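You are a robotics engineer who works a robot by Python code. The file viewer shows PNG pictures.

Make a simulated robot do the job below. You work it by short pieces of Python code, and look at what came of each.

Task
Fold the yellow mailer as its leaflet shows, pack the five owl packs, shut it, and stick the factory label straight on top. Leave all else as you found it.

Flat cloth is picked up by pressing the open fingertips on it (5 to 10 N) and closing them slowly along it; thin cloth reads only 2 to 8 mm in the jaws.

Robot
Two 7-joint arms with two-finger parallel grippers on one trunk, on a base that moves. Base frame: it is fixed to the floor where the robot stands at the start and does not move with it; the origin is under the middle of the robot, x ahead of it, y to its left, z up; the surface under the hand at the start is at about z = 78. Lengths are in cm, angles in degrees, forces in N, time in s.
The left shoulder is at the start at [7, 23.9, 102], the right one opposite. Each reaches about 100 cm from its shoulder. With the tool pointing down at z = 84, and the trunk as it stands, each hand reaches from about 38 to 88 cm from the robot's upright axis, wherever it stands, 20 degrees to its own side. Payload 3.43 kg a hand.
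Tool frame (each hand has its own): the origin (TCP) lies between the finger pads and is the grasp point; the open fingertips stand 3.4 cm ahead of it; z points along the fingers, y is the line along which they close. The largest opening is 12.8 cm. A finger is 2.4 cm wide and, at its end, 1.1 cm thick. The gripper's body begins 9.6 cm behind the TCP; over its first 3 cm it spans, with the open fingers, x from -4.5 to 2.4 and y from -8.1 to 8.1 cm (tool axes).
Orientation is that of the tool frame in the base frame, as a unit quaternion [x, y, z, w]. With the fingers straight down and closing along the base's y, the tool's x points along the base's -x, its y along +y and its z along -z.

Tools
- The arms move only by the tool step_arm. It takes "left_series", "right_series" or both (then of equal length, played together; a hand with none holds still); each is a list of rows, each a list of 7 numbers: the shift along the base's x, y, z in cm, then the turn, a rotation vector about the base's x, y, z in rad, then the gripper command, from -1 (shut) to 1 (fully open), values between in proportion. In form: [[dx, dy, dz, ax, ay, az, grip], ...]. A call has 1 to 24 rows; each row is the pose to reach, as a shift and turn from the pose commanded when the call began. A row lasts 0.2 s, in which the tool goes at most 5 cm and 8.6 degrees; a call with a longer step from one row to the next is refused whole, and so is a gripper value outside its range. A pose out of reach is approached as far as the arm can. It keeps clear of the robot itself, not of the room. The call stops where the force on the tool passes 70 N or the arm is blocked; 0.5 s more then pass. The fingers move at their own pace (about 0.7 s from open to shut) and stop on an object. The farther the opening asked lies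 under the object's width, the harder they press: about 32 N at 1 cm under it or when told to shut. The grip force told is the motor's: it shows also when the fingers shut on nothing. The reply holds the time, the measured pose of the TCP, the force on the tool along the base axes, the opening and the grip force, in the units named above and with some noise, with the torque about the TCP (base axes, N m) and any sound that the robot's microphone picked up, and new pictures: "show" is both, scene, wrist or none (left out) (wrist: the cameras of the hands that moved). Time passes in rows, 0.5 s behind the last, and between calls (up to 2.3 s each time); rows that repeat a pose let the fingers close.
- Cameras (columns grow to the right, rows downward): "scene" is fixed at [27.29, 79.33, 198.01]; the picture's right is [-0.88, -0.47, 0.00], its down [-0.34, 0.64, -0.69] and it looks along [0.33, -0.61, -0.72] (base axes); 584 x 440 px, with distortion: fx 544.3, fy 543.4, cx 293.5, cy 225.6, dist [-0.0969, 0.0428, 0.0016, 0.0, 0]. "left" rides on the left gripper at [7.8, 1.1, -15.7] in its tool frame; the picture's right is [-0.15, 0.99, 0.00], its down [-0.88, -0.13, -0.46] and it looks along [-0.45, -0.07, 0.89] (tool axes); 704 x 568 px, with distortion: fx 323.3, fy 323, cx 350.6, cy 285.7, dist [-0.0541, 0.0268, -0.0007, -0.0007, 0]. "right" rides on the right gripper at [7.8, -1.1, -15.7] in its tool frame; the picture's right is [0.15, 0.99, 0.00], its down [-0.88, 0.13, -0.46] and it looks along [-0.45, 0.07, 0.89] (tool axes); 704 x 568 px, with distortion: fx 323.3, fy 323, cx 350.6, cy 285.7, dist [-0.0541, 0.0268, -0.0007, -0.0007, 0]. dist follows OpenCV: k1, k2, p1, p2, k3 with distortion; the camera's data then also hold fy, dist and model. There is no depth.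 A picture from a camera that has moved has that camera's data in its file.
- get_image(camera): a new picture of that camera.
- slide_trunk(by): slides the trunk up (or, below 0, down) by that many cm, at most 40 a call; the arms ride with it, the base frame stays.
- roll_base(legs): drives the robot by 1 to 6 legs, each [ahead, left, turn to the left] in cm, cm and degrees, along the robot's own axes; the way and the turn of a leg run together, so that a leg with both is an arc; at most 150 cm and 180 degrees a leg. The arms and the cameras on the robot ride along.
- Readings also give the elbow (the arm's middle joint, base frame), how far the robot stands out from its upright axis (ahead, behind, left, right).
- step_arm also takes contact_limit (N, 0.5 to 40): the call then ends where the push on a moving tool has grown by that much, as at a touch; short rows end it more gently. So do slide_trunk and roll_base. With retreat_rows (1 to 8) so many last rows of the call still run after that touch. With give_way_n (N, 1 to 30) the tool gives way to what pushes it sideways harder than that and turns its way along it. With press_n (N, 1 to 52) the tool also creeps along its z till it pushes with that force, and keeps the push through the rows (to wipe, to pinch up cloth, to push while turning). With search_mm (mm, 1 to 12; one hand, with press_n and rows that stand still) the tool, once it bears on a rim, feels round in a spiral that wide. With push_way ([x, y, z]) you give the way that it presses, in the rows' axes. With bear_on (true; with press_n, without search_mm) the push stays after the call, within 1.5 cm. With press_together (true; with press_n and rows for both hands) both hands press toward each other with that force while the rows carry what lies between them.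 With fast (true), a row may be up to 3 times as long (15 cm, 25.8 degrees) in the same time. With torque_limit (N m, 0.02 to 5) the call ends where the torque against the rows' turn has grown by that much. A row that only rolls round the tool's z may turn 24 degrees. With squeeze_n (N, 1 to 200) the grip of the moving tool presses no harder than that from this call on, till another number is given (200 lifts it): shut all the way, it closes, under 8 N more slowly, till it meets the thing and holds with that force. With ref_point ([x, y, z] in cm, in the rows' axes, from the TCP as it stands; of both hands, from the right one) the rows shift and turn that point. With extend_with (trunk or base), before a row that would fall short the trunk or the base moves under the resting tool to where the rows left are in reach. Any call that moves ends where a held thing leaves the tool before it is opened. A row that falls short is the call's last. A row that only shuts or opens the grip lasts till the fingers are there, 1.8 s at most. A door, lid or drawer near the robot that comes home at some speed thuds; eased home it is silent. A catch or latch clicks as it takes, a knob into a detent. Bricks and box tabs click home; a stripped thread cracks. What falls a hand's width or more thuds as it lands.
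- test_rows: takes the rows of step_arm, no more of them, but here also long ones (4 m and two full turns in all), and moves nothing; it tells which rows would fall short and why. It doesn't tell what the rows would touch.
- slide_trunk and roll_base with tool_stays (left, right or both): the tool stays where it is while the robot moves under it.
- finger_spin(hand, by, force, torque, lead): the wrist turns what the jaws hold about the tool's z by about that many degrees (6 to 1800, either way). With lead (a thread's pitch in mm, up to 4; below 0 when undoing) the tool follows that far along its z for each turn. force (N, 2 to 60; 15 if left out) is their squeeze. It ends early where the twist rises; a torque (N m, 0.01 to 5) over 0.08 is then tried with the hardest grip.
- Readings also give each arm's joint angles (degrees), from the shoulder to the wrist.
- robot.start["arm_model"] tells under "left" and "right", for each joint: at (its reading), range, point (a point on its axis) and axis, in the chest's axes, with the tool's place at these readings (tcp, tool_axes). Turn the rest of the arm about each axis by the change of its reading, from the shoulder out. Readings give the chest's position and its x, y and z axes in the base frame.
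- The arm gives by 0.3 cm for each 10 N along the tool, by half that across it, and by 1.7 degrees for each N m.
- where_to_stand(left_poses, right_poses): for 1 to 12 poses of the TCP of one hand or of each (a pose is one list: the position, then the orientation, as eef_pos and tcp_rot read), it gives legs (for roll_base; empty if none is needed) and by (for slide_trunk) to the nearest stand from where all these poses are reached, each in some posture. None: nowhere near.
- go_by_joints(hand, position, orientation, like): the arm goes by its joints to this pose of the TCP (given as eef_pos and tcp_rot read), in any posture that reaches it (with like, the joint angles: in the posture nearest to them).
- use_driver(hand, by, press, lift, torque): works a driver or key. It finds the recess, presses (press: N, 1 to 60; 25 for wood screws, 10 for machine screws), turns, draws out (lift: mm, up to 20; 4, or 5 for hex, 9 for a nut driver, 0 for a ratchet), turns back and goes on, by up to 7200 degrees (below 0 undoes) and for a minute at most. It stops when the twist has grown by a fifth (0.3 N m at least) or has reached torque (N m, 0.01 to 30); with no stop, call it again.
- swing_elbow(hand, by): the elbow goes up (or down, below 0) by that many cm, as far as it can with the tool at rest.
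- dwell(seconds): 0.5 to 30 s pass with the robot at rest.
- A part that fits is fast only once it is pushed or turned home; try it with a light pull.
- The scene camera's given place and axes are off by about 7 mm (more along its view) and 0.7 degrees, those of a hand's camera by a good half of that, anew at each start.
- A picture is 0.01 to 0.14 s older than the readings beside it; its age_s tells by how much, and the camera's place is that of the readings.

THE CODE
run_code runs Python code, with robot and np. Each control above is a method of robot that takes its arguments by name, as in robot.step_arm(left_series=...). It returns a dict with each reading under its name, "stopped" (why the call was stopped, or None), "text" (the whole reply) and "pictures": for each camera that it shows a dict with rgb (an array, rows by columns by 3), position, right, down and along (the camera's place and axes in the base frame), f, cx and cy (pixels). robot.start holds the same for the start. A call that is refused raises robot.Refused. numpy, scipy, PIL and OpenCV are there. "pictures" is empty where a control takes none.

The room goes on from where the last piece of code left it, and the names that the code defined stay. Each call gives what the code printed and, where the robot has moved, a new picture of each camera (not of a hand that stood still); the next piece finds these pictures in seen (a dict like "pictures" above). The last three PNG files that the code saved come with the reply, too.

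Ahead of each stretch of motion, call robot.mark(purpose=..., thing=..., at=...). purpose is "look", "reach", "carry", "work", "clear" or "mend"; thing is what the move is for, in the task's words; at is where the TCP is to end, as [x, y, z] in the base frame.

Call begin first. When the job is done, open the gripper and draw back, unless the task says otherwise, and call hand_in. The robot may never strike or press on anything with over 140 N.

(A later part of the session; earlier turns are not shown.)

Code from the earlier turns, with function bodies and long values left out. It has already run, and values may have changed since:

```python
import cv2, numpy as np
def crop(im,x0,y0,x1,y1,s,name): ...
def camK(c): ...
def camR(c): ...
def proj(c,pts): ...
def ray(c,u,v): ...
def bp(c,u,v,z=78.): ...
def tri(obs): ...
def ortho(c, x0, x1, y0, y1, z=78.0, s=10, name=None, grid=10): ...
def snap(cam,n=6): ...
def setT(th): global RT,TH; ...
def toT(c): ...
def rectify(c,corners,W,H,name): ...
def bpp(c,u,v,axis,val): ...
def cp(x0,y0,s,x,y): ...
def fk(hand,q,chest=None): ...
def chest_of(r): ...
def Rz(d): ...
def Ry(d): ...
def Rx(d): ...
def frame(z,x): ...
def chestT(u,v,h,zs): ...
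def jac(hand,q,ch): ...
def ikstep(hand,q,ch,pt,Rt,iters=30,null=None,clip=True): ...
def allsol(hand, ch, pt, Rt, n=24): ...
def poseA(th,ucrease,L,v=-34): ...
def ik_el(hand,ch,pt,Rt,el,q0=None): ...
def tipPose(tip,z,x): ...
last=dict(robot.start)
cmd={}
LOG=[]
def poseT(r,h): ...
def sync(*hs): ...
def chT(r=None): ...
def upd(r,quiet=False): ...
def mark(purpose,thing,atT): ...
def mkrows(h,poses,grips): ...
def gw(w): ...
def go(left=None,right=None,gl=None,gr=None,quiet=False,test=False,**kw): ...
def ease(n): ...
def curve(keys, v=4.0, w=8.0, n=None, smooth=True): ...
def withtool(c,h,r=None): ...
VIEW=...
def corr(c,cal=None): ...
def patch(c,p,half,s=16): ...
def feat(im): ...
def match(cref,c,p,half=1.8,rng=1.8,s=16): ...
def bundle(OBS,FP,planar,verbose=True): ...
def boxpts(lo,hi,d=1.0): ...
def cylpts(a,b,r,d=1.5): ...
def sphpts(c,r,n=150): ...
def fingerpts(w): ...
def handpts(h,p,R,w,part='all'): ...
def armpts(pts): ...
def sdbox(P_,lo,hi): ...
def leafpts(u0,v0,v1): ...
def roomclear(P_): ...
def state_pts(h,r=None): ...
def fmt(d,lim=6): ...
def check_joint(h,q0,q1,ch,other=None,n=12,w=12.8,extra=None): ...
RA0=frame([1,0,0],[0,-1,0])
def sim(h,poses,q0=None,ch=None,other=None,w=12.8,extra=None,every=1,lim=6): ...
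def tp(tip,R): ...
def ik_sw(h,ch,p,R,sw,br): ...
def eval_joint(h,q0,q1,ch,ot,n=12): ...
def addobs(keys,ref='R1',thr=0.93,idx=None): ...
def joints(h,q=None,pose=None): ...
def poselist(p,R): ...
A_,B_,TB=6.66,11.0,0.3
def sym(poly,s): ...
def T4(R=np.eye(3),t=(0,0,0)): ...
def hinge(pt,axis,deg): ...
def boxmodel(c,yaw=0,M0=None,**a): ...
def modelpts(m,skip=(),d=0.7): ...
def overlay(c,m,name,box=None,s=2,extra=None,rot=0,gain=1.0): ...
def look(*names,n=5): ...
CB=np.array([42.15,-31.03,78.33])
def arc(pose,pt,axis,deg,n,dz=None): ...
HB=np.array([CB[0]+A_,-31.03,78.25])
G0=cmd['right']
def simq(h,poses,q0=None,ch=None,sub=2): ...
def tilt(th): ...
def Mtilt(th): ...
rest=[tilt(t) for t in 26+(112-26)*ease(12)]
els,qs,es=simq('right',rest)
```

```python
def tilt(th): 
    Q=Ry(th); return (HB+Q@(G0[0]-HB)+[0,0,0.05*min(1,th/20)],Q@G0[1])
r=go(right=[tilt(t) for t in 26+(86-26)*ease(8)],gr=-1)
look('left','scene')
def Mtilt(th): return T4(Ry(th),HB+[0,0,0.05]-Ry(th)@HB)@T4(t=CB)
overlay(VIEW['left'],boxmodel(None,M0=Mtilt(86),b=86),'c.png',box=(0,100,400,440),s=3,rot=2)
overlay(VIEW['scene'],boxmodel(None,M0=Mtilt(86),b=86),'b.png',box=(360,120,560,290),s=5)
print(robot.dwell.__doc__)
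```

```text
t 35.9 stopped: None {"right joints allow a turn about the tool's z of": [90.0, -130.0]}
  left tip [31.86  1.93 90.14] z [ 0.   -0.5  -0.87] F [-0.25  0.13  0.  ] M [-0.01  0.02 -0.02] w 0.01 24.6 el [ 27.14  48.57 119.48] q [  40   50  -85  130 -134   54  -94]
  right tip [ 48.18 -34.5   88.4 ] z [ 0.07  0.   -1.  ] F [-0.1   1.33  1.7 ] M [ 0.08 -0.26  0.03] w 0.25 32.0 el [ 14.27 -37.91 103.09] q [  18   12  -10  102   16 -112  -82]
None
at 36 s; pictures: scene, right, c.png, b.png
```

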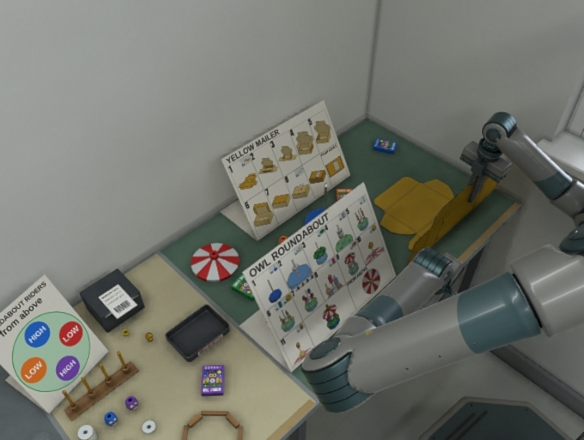

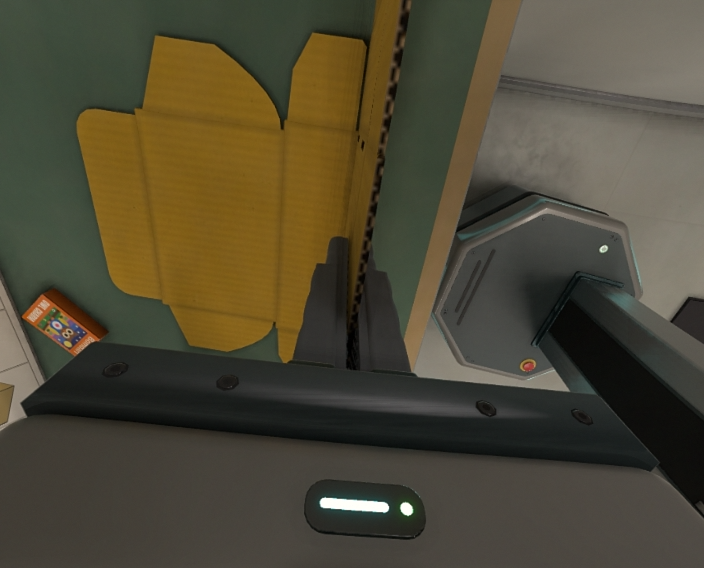

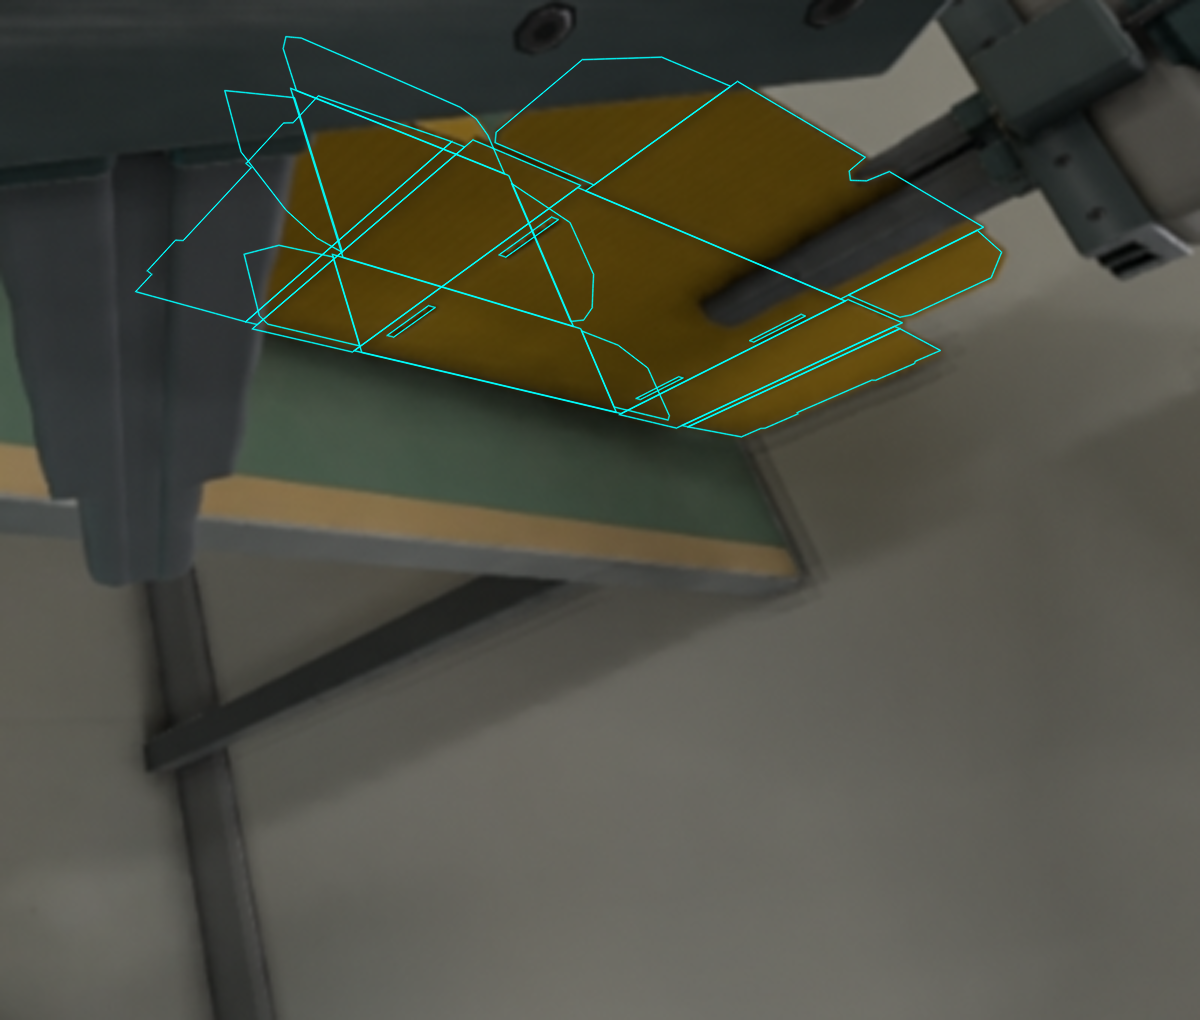

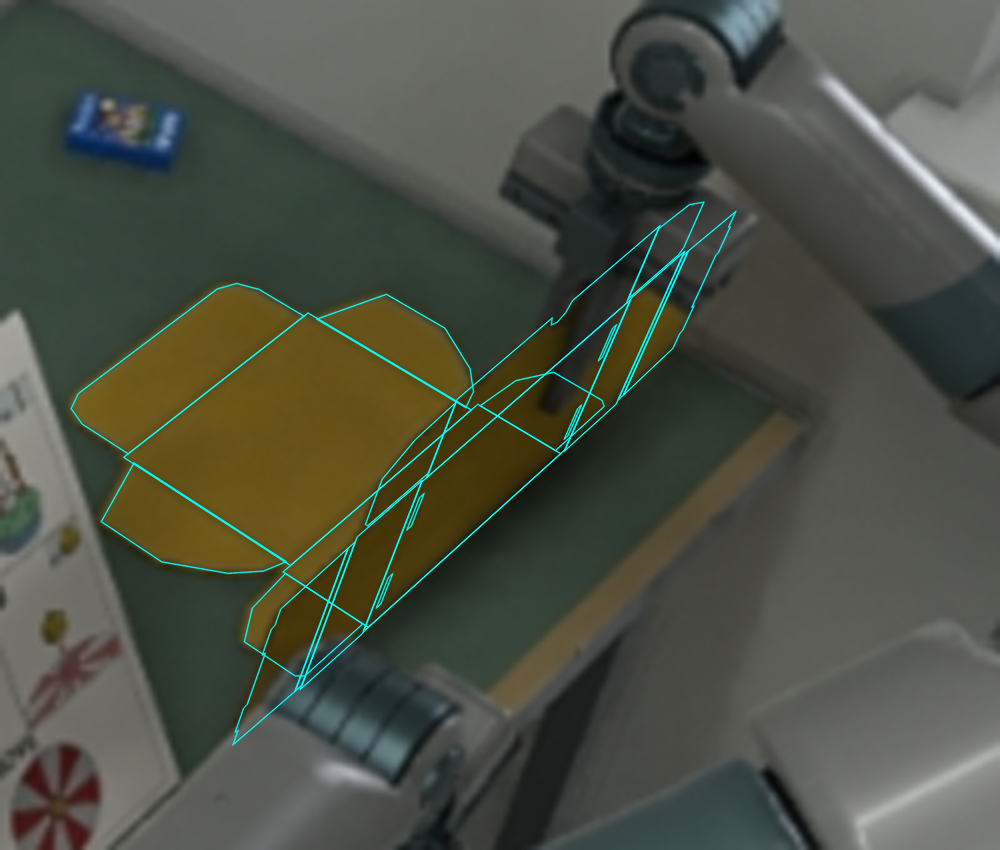

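```python
ths=[90,97.5,104,107,107,103,95,87,79,71,66]
mark('work','yellow mailer back wall',tilt(66)[0])
r=go(right=[tilt(t) for t in ths[:5]],gr=-1)
look('right'); VIEW['Rtop']=VIEW['right']
r=go(right=[tilt(t) for t in ths[5:]],gr=-1)
look('left','scene','right')
overlay(VIEW['right'],boxmodel(None,M0=Mtilt(66),b=90),'c.png',s=2)
overlay(VIEW['scene'],boxmodel(None,M0=Mtilt(66),b=90),'b.png',box=(360,120,560,290),s=5)
```

```text
t 37.3 stopped: None {"right joints allow a turn about the tool's z of": [240.0, -110.0]}
  left tip [31.87  1.92 90.15] z [ 0.   -0.5  -0.87] F [ 0.03 -0.1  -0.1 ] M [ 0.03 -0.    0.02] w 0.01 25.3 el [ 27.19  48.7  119.23] q [  40   50  -85  130 -134   54  -94]
  right tip [ 51.86 -34.59  88.11] z [-0.29  0.   -0.96] F [0.48 0.15 2.  ] M [ 0.02 -0.06 -0.03] w 0.25 31.9 el [ 26.05 -41.69 111.48] q [  39   17  -30   70   36 -115  -74]
t 38.9 stopped: stopped in row 6 (right hand): the arm was blocked; the commanded pose is now the measured one {"right joints allow a turn about the tool's z of": [160.0, -140.0], 'the right forearm leant on something, up to 40 N': '', 'stops so far': 1, 'stopped in row 6 (right hand)': 'the arm was blocked; the commanded pose is now the measured one'}
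  left tip [31.9   2.01 90.18] z [-0.   -0.5  -0.87] F [ 0.04  0.22 -0.3 ] M [-0.02  0.04 -0.02] w 0.01 24.9 el [ 26.89  48.46 119.46] q [  40   50  -85  130 -134   54  -94]
  right tip [ 47.74 -34.51  88.74] z [ 0.17  0.   -0.99] F [-0.22  0.35 -1.1 ] M [ 0.03 -0.01  0.01] w 0.25 32.1 el [ 13.64 -49.73 108.61] q [ 22  31 -32 107  34 -98 -59]
  synced right
at 39 s; pictures: scene, right, c.png, b.png
```

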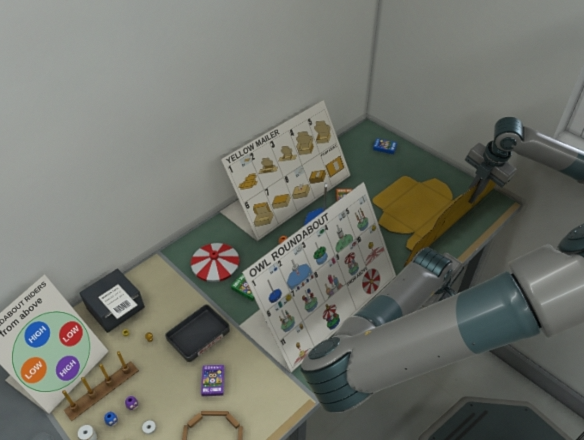

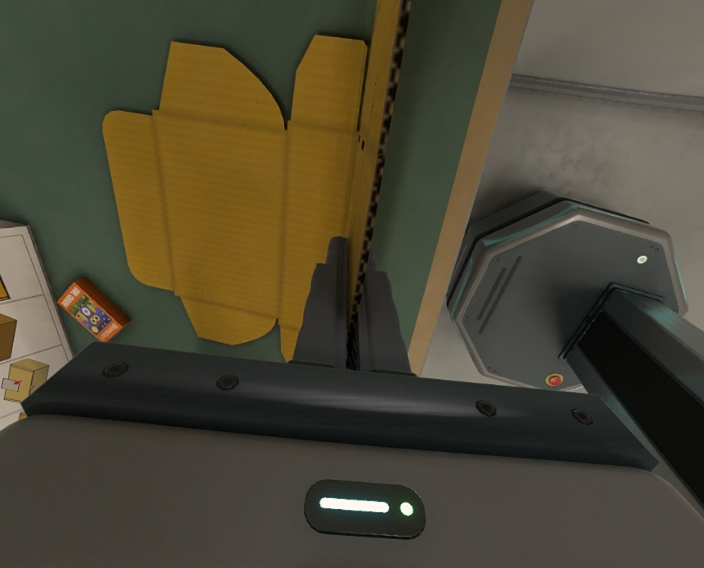

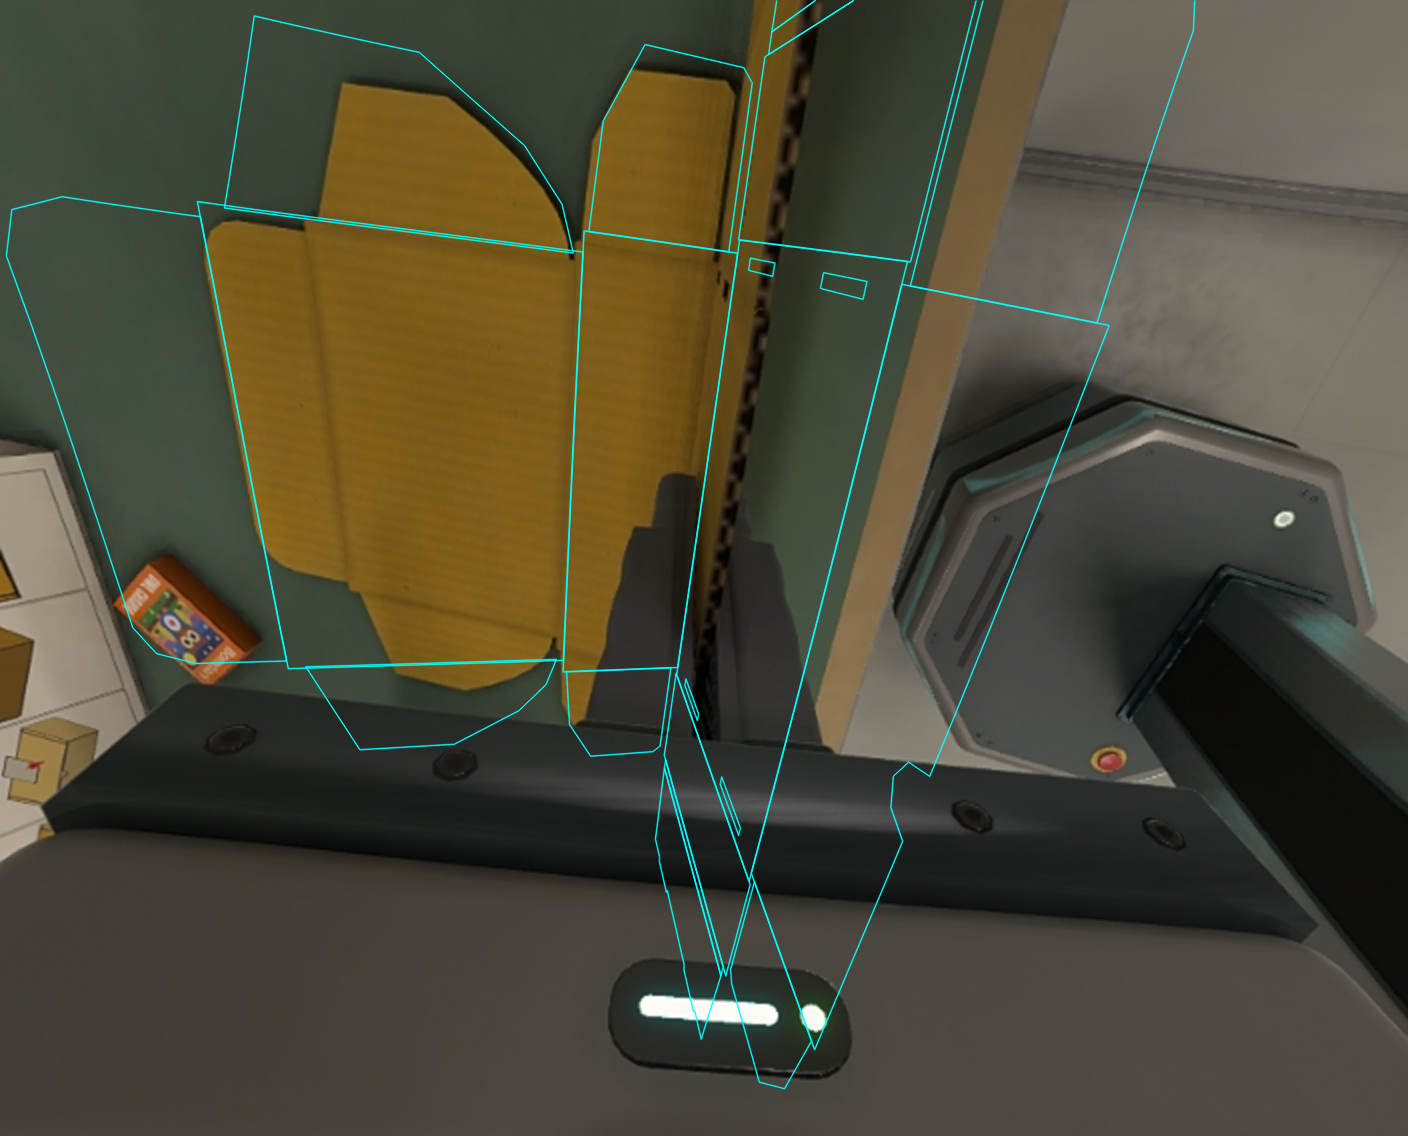

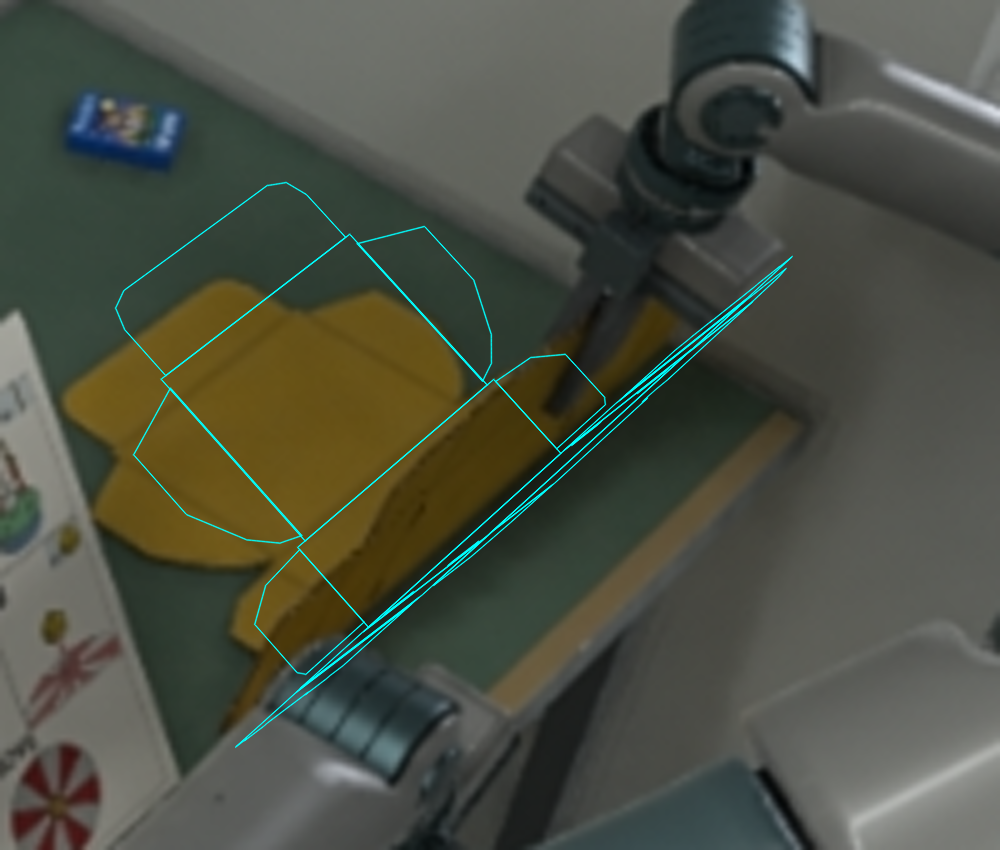

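```python
GB=np.linalg.inv(T4(G0[1],G0[0]))@T4(t=CB)   # box in the right tool's frame
def Mheld(G,h='right',r=None):
    p,R=poseT(r or last,h); return T4(R,p)@G
Mh=Mheld(GB); print('tilt',np.degrees(np.arctan2(-Mh[2,0],Mh[0,0])),'back crease',Mh@[A_,0,0,1])
overlay(VIEW['right'],boxmodel(None,M0=Mh,b=80),'c.png',box=(60,0,440,380),s=3)
Mt=T4(VIEW['Rtop']['tool'][1],VIEW['Rtop']['tool'][0])@GB
overlay(VIEW['Rtop'],boxmodel(None,M0=Mt,b=107),'b.png',box=(100,0,480,380),s=3)
top=LOG[-2]
els,qs,es=simq('right',[tilt(t) for t in (103,95,87,80,71,66)],q0=top['right_joint angles']); print(els,np.round(qs))
for zs,du,dv in ((146,0,0),(146,-3,0),(146,-3,4),(146,-6,4)):
    c=(np.array([-4.44+du,-3.32+dv,zs]),chT()[1]); line=[]
    for th in (80,90,100,110,118,124):
        so=allsol('right',c,*tilt(th)); line.append([round(s[2]) for s in so if s[0] in (0,30)])
    l2=[]
    for th in (90,105,120):
        so=allsol('right',c,*poseA(th,35.5,5)); l2.append([round(s[2]) for s in so if s[0] in (0,30)])
    print(zs,du,dv,line,l2)
```

```text
tilt 80.40911584280438 back crease [ 49.58 -31.03  78.65   1.  ]
[[ 24.52 -42.43 110.6 ]
 [ 20.37 -44.28 108.58]
 [ 16.1  -45.84 107.05]
 [ 12.17 -46.99 106.05]
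 [  6.82 -48.12 105.21]
 [  3.73 -48.52 104.95]] [[  36.   19.  -29.   77.   36. -114.  -72.]
 [  30.   22.  -27.   89.   34. -111.  -69.]
 [  23.   24.  -26.  100.   32. -106.  -67.]
 [  18.   27.  -25.  107.   29. -101.  -66.]
 [  10.   29.  -24.  115.   24.  -92.  -64.]
 [   5.   30.  -23.  118.   20.  -86.  -63.]]
146 0 0 [[98, 93], [105, 100], [109, 105], [109, 106], [102, 101], []] [[96, 92], [108, 103], [114, 110]]
146 -3 0 [[97, 92], [103, 99], [106, 102], [104, 101], [], []] [[96, 92], [106, 102], [111, 108]]
146 -3 4 [[96, 91], [103, 98], [105, 102], [102, 100], [], []] [[96, 91], [106, 102], [110, 108]]
146 -6 4 [[95, 90], [100, 96], [101, 98], [93, 92], [], []] [[95, 91], [104, 100], [107, 105]]
at 39 s; pictures: c.png, b.png
```

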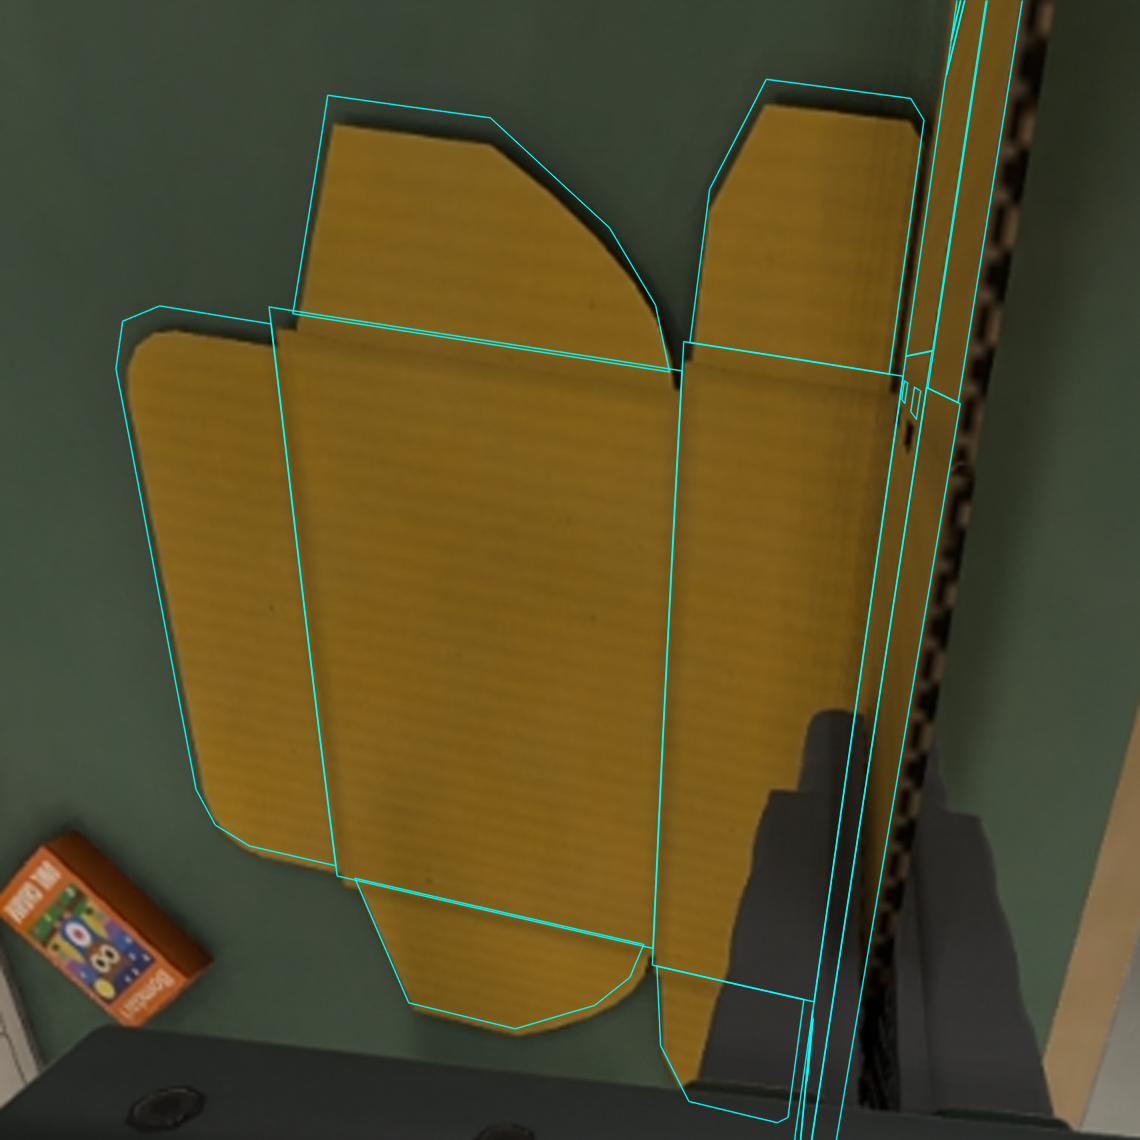

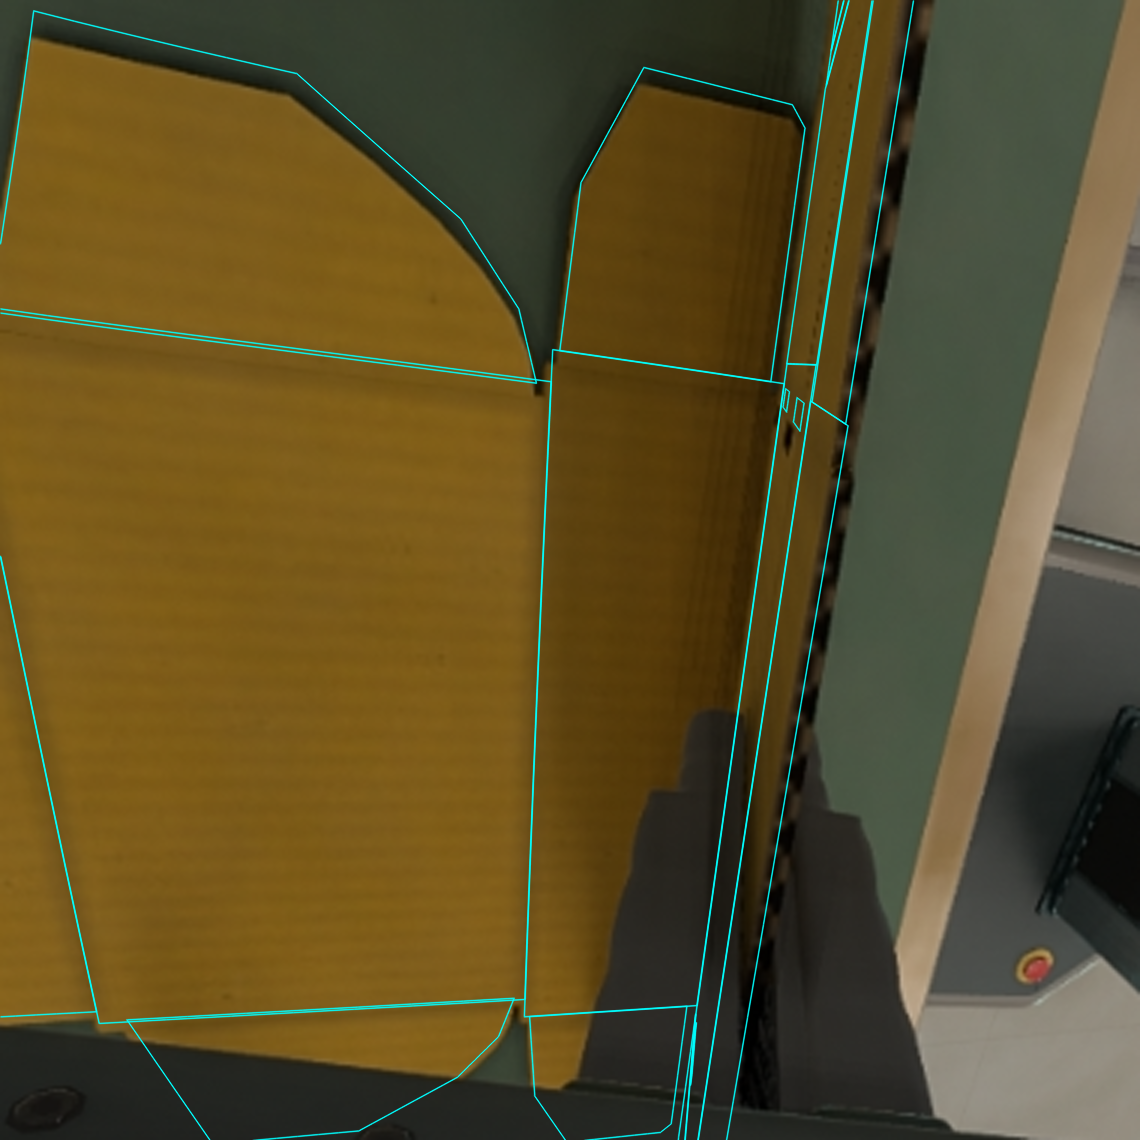

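```python
q=np.array(last['right_joint angles']); ch=chT(); pf,Rf,pts,_=fk('right',q,ch); print(pts[3])
for d in ([0,0,1],[0,0,3.5],[0,2,3.5],[0,6,3.5]):
    q,e,pts=ikstep('right',q,(ch[0]+d,ch[1]),pf,Rf); print(d,pts[3],np.round(q))
c2=(ch[0]+[0,6,3.5],ch[1])
for s in allsol('right',c2,pf,Rf)[:8]: print(s[0],s[1],round(s[2]))
def tilt2(th,du=0,dz=0.05):
    Q=Ry(th); return (HB+Q@(G0[0]-HB)+[du,0,dz],Q@G0[1])
up=[tilt2(t,du) for t,du in ((84,0.8),(91,0.8),(98,0.5),(105,-0.5),(112,-2),(117,-3.3),(119,-3.8),(119,-3.8),(115,-3),(108,-1.5),(101,-0.5),(95,0),(92,0))]
for sw in (0,15):
    qq=ik_sw('right',c2,pf,Rf,sw,-1); els,qs,es=simq('right',up,q0=qq,ch=c2); print(sw,'\n',els.T,'\n',np.round(qs[:,5]),np.round(qs[:,3]),es.max())
```

```text
[ 13.62 -49.79 108.27]
[0, 0, 1] [ 13.34 -49.64 109.06] [ 21.  31. -32. 106.  33. -97. -60.]
[0, 0, 3.5] [ 12.76 -49.19 111.04] [ 20.  30. -33. 103.  32. -94. -61.]
[0, 2, 3.5] [ 12.27 -48.32 111.58] [ 20.  32. -32. 102.  33. -92. -62.]
[0, 6, 3.5] [ 11.34 -46.41 112.74] [ 19.  35. -30. 101.  36. -90. -65.]
-30 [ 17.82 -13.01 107.7 ] 96
-15 [ 14.57 -18.78 105.47] 99
0 [ 12.13 -25.28 104.72] 99
15 [ 10.65 -32.07 105.47] 97
30 [ 10.24 -38.68 107.7 ] 94
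45 [ 10.93 -44.67 111.24] 88
60 [ 12.67 -49.62 115.86] 81
75 [ 15.34 -53.2  121.23] 72
0 
 [[ 14.46  18.39  21.97  24.95  28.22  29.95  30.73  30.73  29.3   26.83  24.11  21.54  20.05]
 [-25.83 -26.49 -27.02 -27.43 -25.24 -25.89 -26.19 -26.19 -24.63 -23.5  -22.4  -21.43 -20.9 ]
 [105.65 107.42 109.48 111.58 113.94 115.68 116.54 116.54 114.88 112.58 110.48 108.8  107.96]] 
 [-106. -110. -113. -115. -115. -114. -114. -114. -114. -114. -113. -111. -110.] [95. 87. 77. 67. 56. 48. 43. 43. 52. 64. 74. 83. 87.] 0.019545609873928248
15 
 [[ 13.15  17.32  21.12  24.28  27.03  29.01  29.9   29.9   27.91  24.98  21.75  18.68  16.91]
 [-32.19 -32.18 -32.   -31.71 -32.23 -31.66 -31.38 -31.38 -32.84 -33.79 -34.58 -35.14 -35.4 ]
 [106.38 108.08 110.07 112.1  114.48 116.14 116.96 116.96 115.5  113.33 111.33 109.74 108.94]] 
 [-105. -109. -112. -114. -115. -114. -114. -114. -114. -114. -112. -110. -108.] [95. 87. 77. 67. 56. 48. 43. 43. 52. 64. 74. 83. 87.] 0.019271875875509284
at 39 s; pictures: none, as the robot has not moved
```

```python
mark('mend','right forearm off the window sill',cmd['right'][0])
r=upd(robot.slide_trunk(by=3.4,tool_stays='right'))
r=upd(robot.roll_base(legs=[[-1.0,5.9,0]],tool_stays='right')); print(chT())
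```

```text
t 40.2 stopped: None {'the right forearm leant on something, up to 10 N': '', 'stops so far': 1}
  left tip [31.78  1.81 93.56] z [ 0.   -0.5  -0.87] F [ 0.04  0.22 -0.1 ] M [ 0.01  0.07 -0.01] w 0.01 25.1 el [ 26.97  48.32 122.65] q [  40   50  -85  130 -134   54  -94]
  right tip [ 47.69 -34.55  88.7 ] z [ 0.17 -0.   -0.99] F [-0.72  0.3   0.1 ] M [-0.01 -0.12 -0.02] w 0.25 32.1 el [ 12.78 -49.24 110.73] q [ 20  30 -33 103  32 -94 -60]
t 42.5 stopped: None {'stops so far': 1}
  left tip [31.48  7.92 93.56] z [ 0.   -0.5  -0.87] F [ 0.35 -0.1  -0.1 ] M [ 0.02 -0.04  0.01] w 0.01 25.1 el [ 26.81  54.42 122.59] q [  40   50  -85  130 -134   54  -94]
  right tip [ 47.68 -34.5   88.72] z [ 0.17  0.   -0.99] F [-0.13  0.07 -0.7 ] M [ 0.07 -0.1  -0.01] w 0.25 32.3 el [ 11.25 -47.05 113.01] q [ 20  35 -30 100  36 -90 -65]
(array([ -4.94,   2.77, 145.39]), array([[ 0.99,  0.11,  0.  ],
       [-0.11,  0.99, -0.  ],
       [-0.  , -0.  ,  1.  ]]))
at 42 s; pictures: scene, left
```

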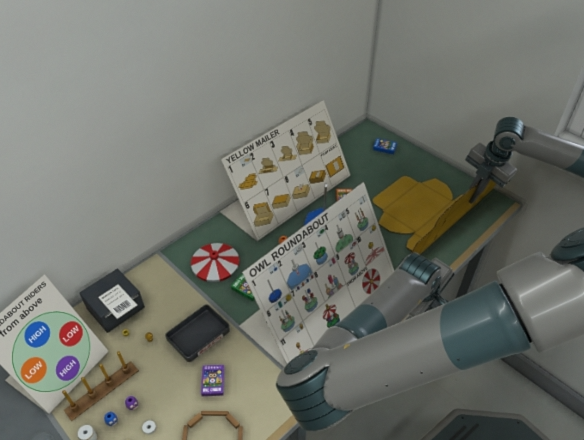

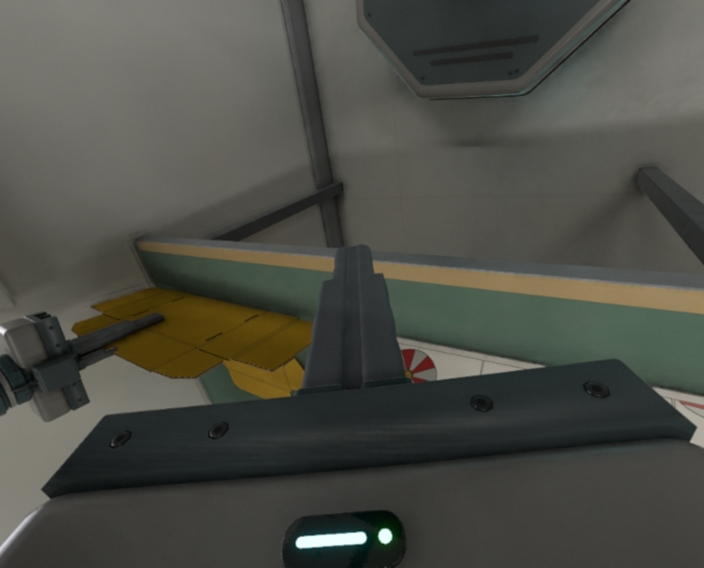

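```python
sync('left')
r=upd(robot.swing_elbow(hand='right',by=-7))
back=[tilt2(t,0.8) for t in (76,68,60,55)]
els,qs,es=simq('right',back); print(els.T,np.round(qs[:,5]))
```

```text
t 44.0 stopped: None {'stops so far': 1}
  left tip [31.47  7.94 93.56] z [ 0.   -0.5  -0.87] F [ 0.75 -0.39  0.1 ] M [-0.02 -0.01  0.  ] w 0.01 24.9 el [ 26.81  54.42 122.59] q [  40   50  -85  130 -134   55  -94]
  right tip [ 47.69 -34.49  88.67] z [ 0.17  0.   -0.99] F [-0.44  0.39  0.5 ] M [ 0.01 -0.09  0.01] w 0.25 31.8 el [ 10.5  -34.15 106.02] q [  13   16   -4  100   17 -102  -88]
[[  8.     2.87  -2.22  -5.23]
 [-34.26 -33.94 -33.24 -32.65]
 [105.31 104.4  104.05 104.09]] [-97. -88. -76. -68.]
at 44 s; pictures: scene
```

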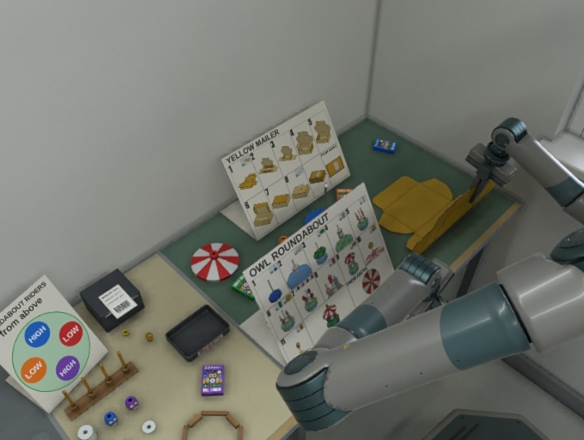

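```python
mark('work','yellow mailer back wall',back[-1][0])
r=go(right=back+[back[-1]],gr=-1)
look('right','scene','left')
Mh=Mheld(GB)
overlay(VIEW['right'],boxmodel(None,M0=Mh,b=65),'c.png',box=(60,0,440,380),s=3)
overlay(VIEW['scene'],boxmodel(None,M0=Mh,b=65),'b.png',box=(360,120,560,290),s=5)
```

```text
t 45.5 stopped: None {"right joints allow a turn about the tool's z of": [70.0, -200.0], 'stops so far': 1}
  left tip [31.5   7.92 93.55] z [ 0.   -0.5  -0.87] F [0.2  0.38 0.7 ] M [-0.01 -0.    0.01] w 0.01 25.3 el [ 26.82  54.52 122.89] q [  40   50  -85  129 -134   54  -94]
  right tip [ 43.63 -34.48  86.6 ] z [ 0.58  0.   -0.82] F [-0.32 -0.31 -0.9 ] M [0.03 0.03 0.04] w 0.25 32.5 el [ -5.52 -32.7  104.56] q [ -9  15   2 113  17 -68 -92]
at 45 s; pictures: scene, right, c.png, b.png
```

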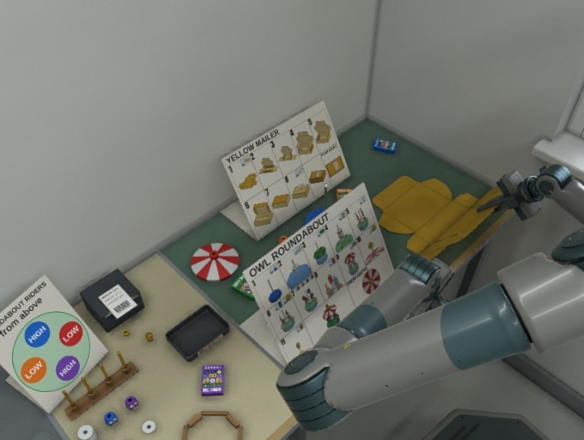

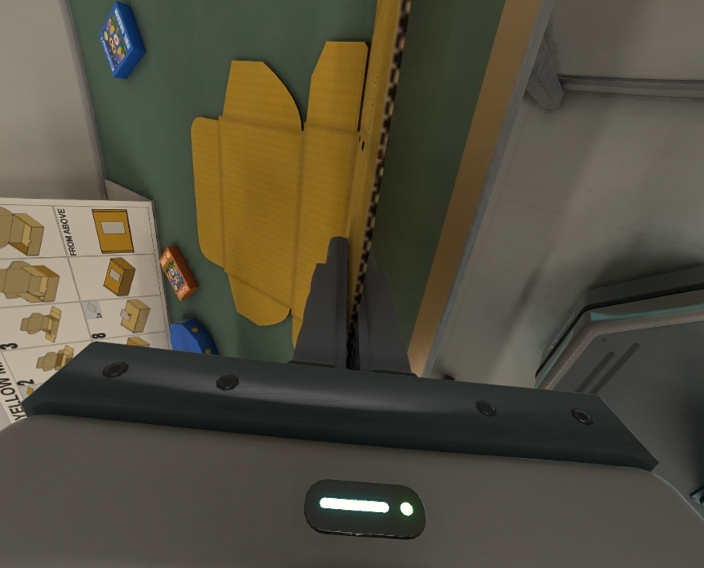

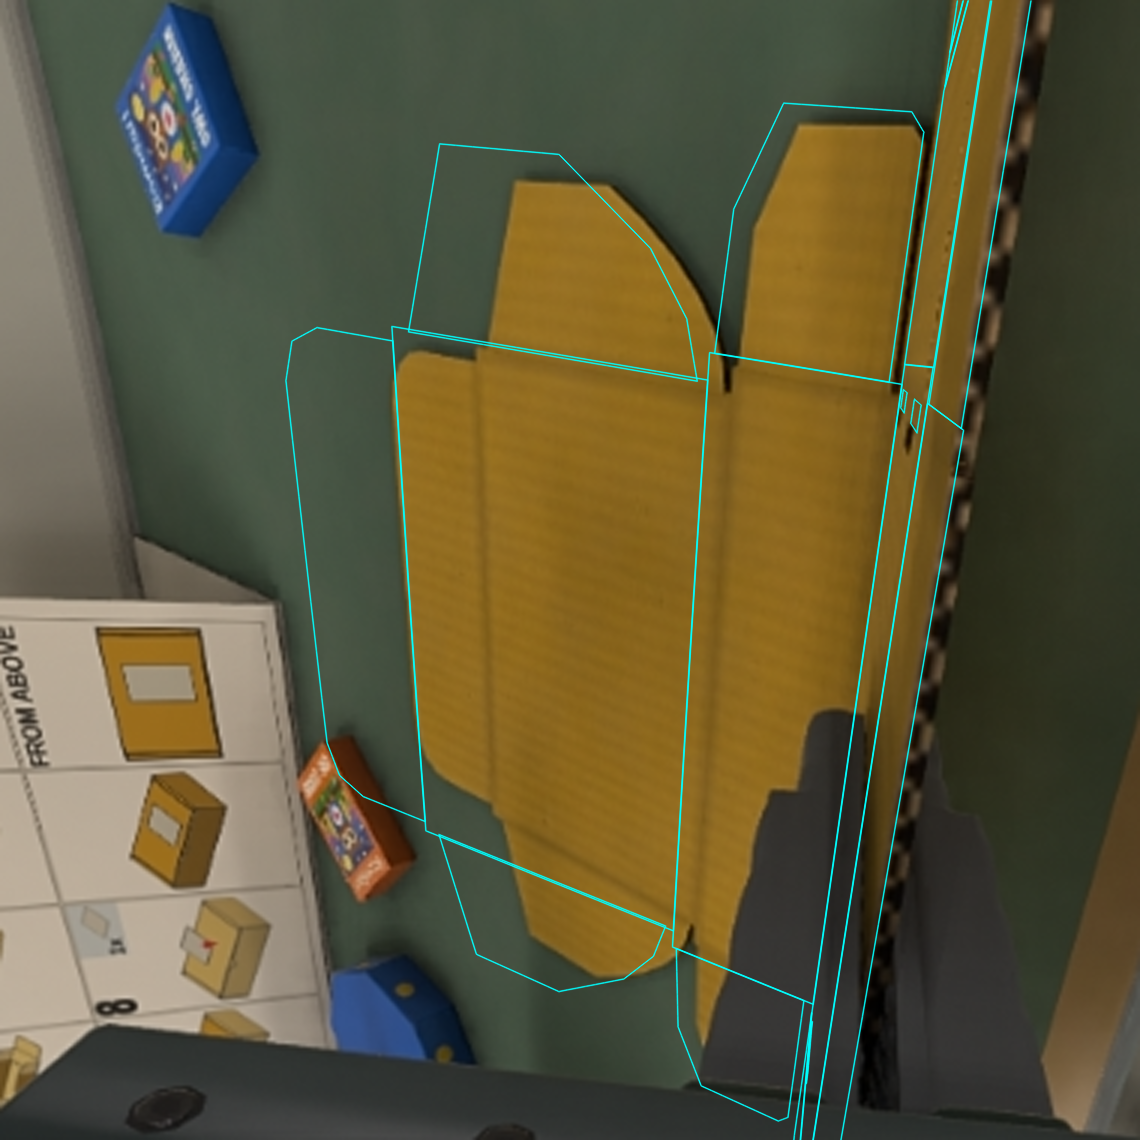

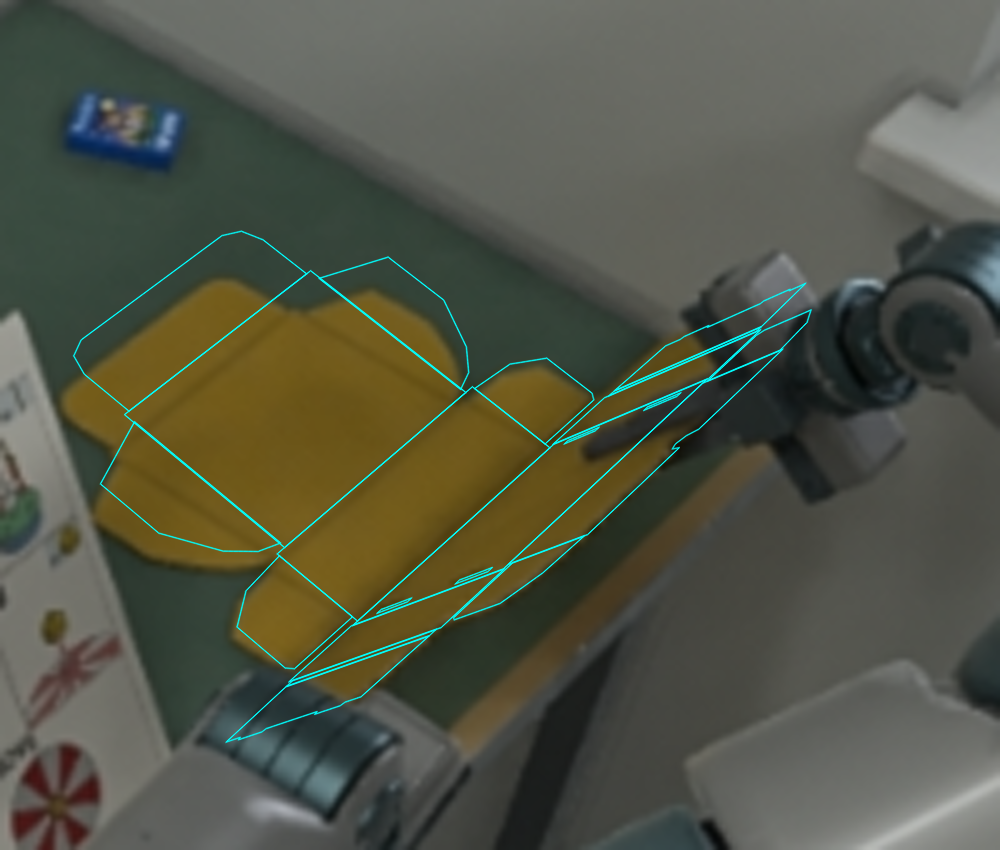

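```python
ch=chT(); ch7=(ch[0]+[7,0,0],ch[1])
down=[tilt2(t,0.8*t/55,0.05*t/55) for t in 55*(1-ease(8))]
els,qs,es=simq('right',down); print('now',els.T,np.round(qs[-1]),es.max())
q=qs[-1]; q,e,pts=ikstep('right',q,ch7,*down[-1]); print('after roll',np.round(q),pts[3])
def frontpose(phi,uc=35.49,L=1.7,v=-34.5,z=78.25):
    R=Ry(phi)@RA0; return (np.array([uc,v,z])-(L+3.4)*R[:,2],R)
els,qs,es=simq('right',[frontpose(0)]+[frontpose(t) for t in 90*ease(12)],q0=q,ch=ch7); print('front',els.T,np.round(qs[-1]),es.max())
q=np.array(last['right_joint angles']); q,e,pts=ikstep('right',q,ch7,*cmd['right'])
els,qs,es=simq('right',down,q0=q,ch=ch7); print('roll first',els.T,np.round(qs[-1]),es.max())
els,qs,es=simq('right',[frontpose(0)]+[frontpose(t) for t in 90*ease(12)],q0=qs[-1],ch=ch7); print('front',els.T,np.round(qs[-1]),es.max())
```

```text
now [[ -7.69 -11.5  -14.26 -15.75 -15.71 -14.11 -11.19  -8.93]
 [-32.2  -31.37 -31.19 -32.15 -33.97 -35.24 -35.06 -34.37]
 [104.31 104.91 105.68 106.46 106.97 106.81 105.88 105.14]] [-14.  20. -19.  60.  24.  48. -93.] 0.0012568421173783507
after roll [-21.  21. -18.  64.  24.  52. -93.] [ -6.94 -34.67 106.56]
front [[ -9.86 -11.68 -14.27 -16.17 -17.38 -17.48 -16.36 -14.32 -11.56  -8.19  -4.38  -0.36   1.87]
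 [-34.75 -35.42 -36.05 -35.6  -33.73 -31.07 -29.22 -28.76 -29.26 -30.17 -31.12 -31.88 -32.19]
 [107.69 108.75 110.36 111.35 111.45 110.7  109.53 108.25 106.96 105.78 104.82 104.17 103.97]] [  -9.   14.    1.  109.   15. -100.  -93.] 0.0007336914676585871
roll first [[ -7.78 -11.31 -13.66 -14.63 -14.07 -12.19  -9.21  -6.99]
 [-32.1  -31.22 -31.3  -32.65 -34.53 -35.54 -35.17 -34.46]
 [106.09 107.28 108.46 109.37 109.67 109.04 107.56 106.51]] [-21.  20. -18.  64.  23.  52. -92.] 0.0009780388315486109
front [[ -9.94 -11.76 -14.34 -16.22 -17.38 -17.47 -16.39 -14.38 -11.62  -8.25  -4.44  -0.41   1.83]
 [-34.54 -35.19 -35.81 -35.41 -33.72 -31.31 -29.64 -29.25 -29.79 -30.71 -31.65 -32.39 -32.68]
 [107.65 108.7  110.31 111.3  111.45 110.76 109.64 108.38 107.1  105.92 104.96 104.31 104.1 ]] [  -9.   15.    1.  109.   15. -100.  -92.] 0.0006609546157545349
at 45 s; pictures: none, as the robot has not moved
```

```python
mark('work','yellow mailer back wall',down[-1][0])
r=go(right=down,gr=-1)
look('right','scene','left')
Mh=Mheld(GB)
overlay(VIEW['left'],boxmodel(None,M0=Mh,b=50),'c.png',box=(20,120,400,440),s=3,rot=2)
overlay(VIEW['scene'],boxmodel(None,M0=Mh,b=50),'b.png',box=(360,120,560,290),s=5)
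overlay(VIEW['right'],boxmodel(None,M0=Mh,b=50),'a.png',box=(60,0,440,380),s=3,rot=-1)
```

```text
t 47.6 stopped: None {"right joints allow a turn about the tool's z of": [280.0, -120.0], 'stops so far': 1}
  left tip [31.46  7.92 93.57] z [ 0.   -0.5  -0.87] F [ 0.39  0.44 -0.2 ] M [ 0.01  0.   -0.01] w 0.01 24.7 el [ 26.71  54.04 122.91] q [  40   50  -85  129 -134   54  -94]
  right tip [ 38.46 -34.54  78.21] z [ 1. -0.  0.] F [ 1.14  0.04 -1.3 ] M [-0.02  0.08 -0.02] w 0.25 31.6 el [ -9.11 -34.75 105.23] q [-14  20 -19  60  24  48 -93]
at 48 s; pictures: scene, right, c.png, b.png, a.png
```

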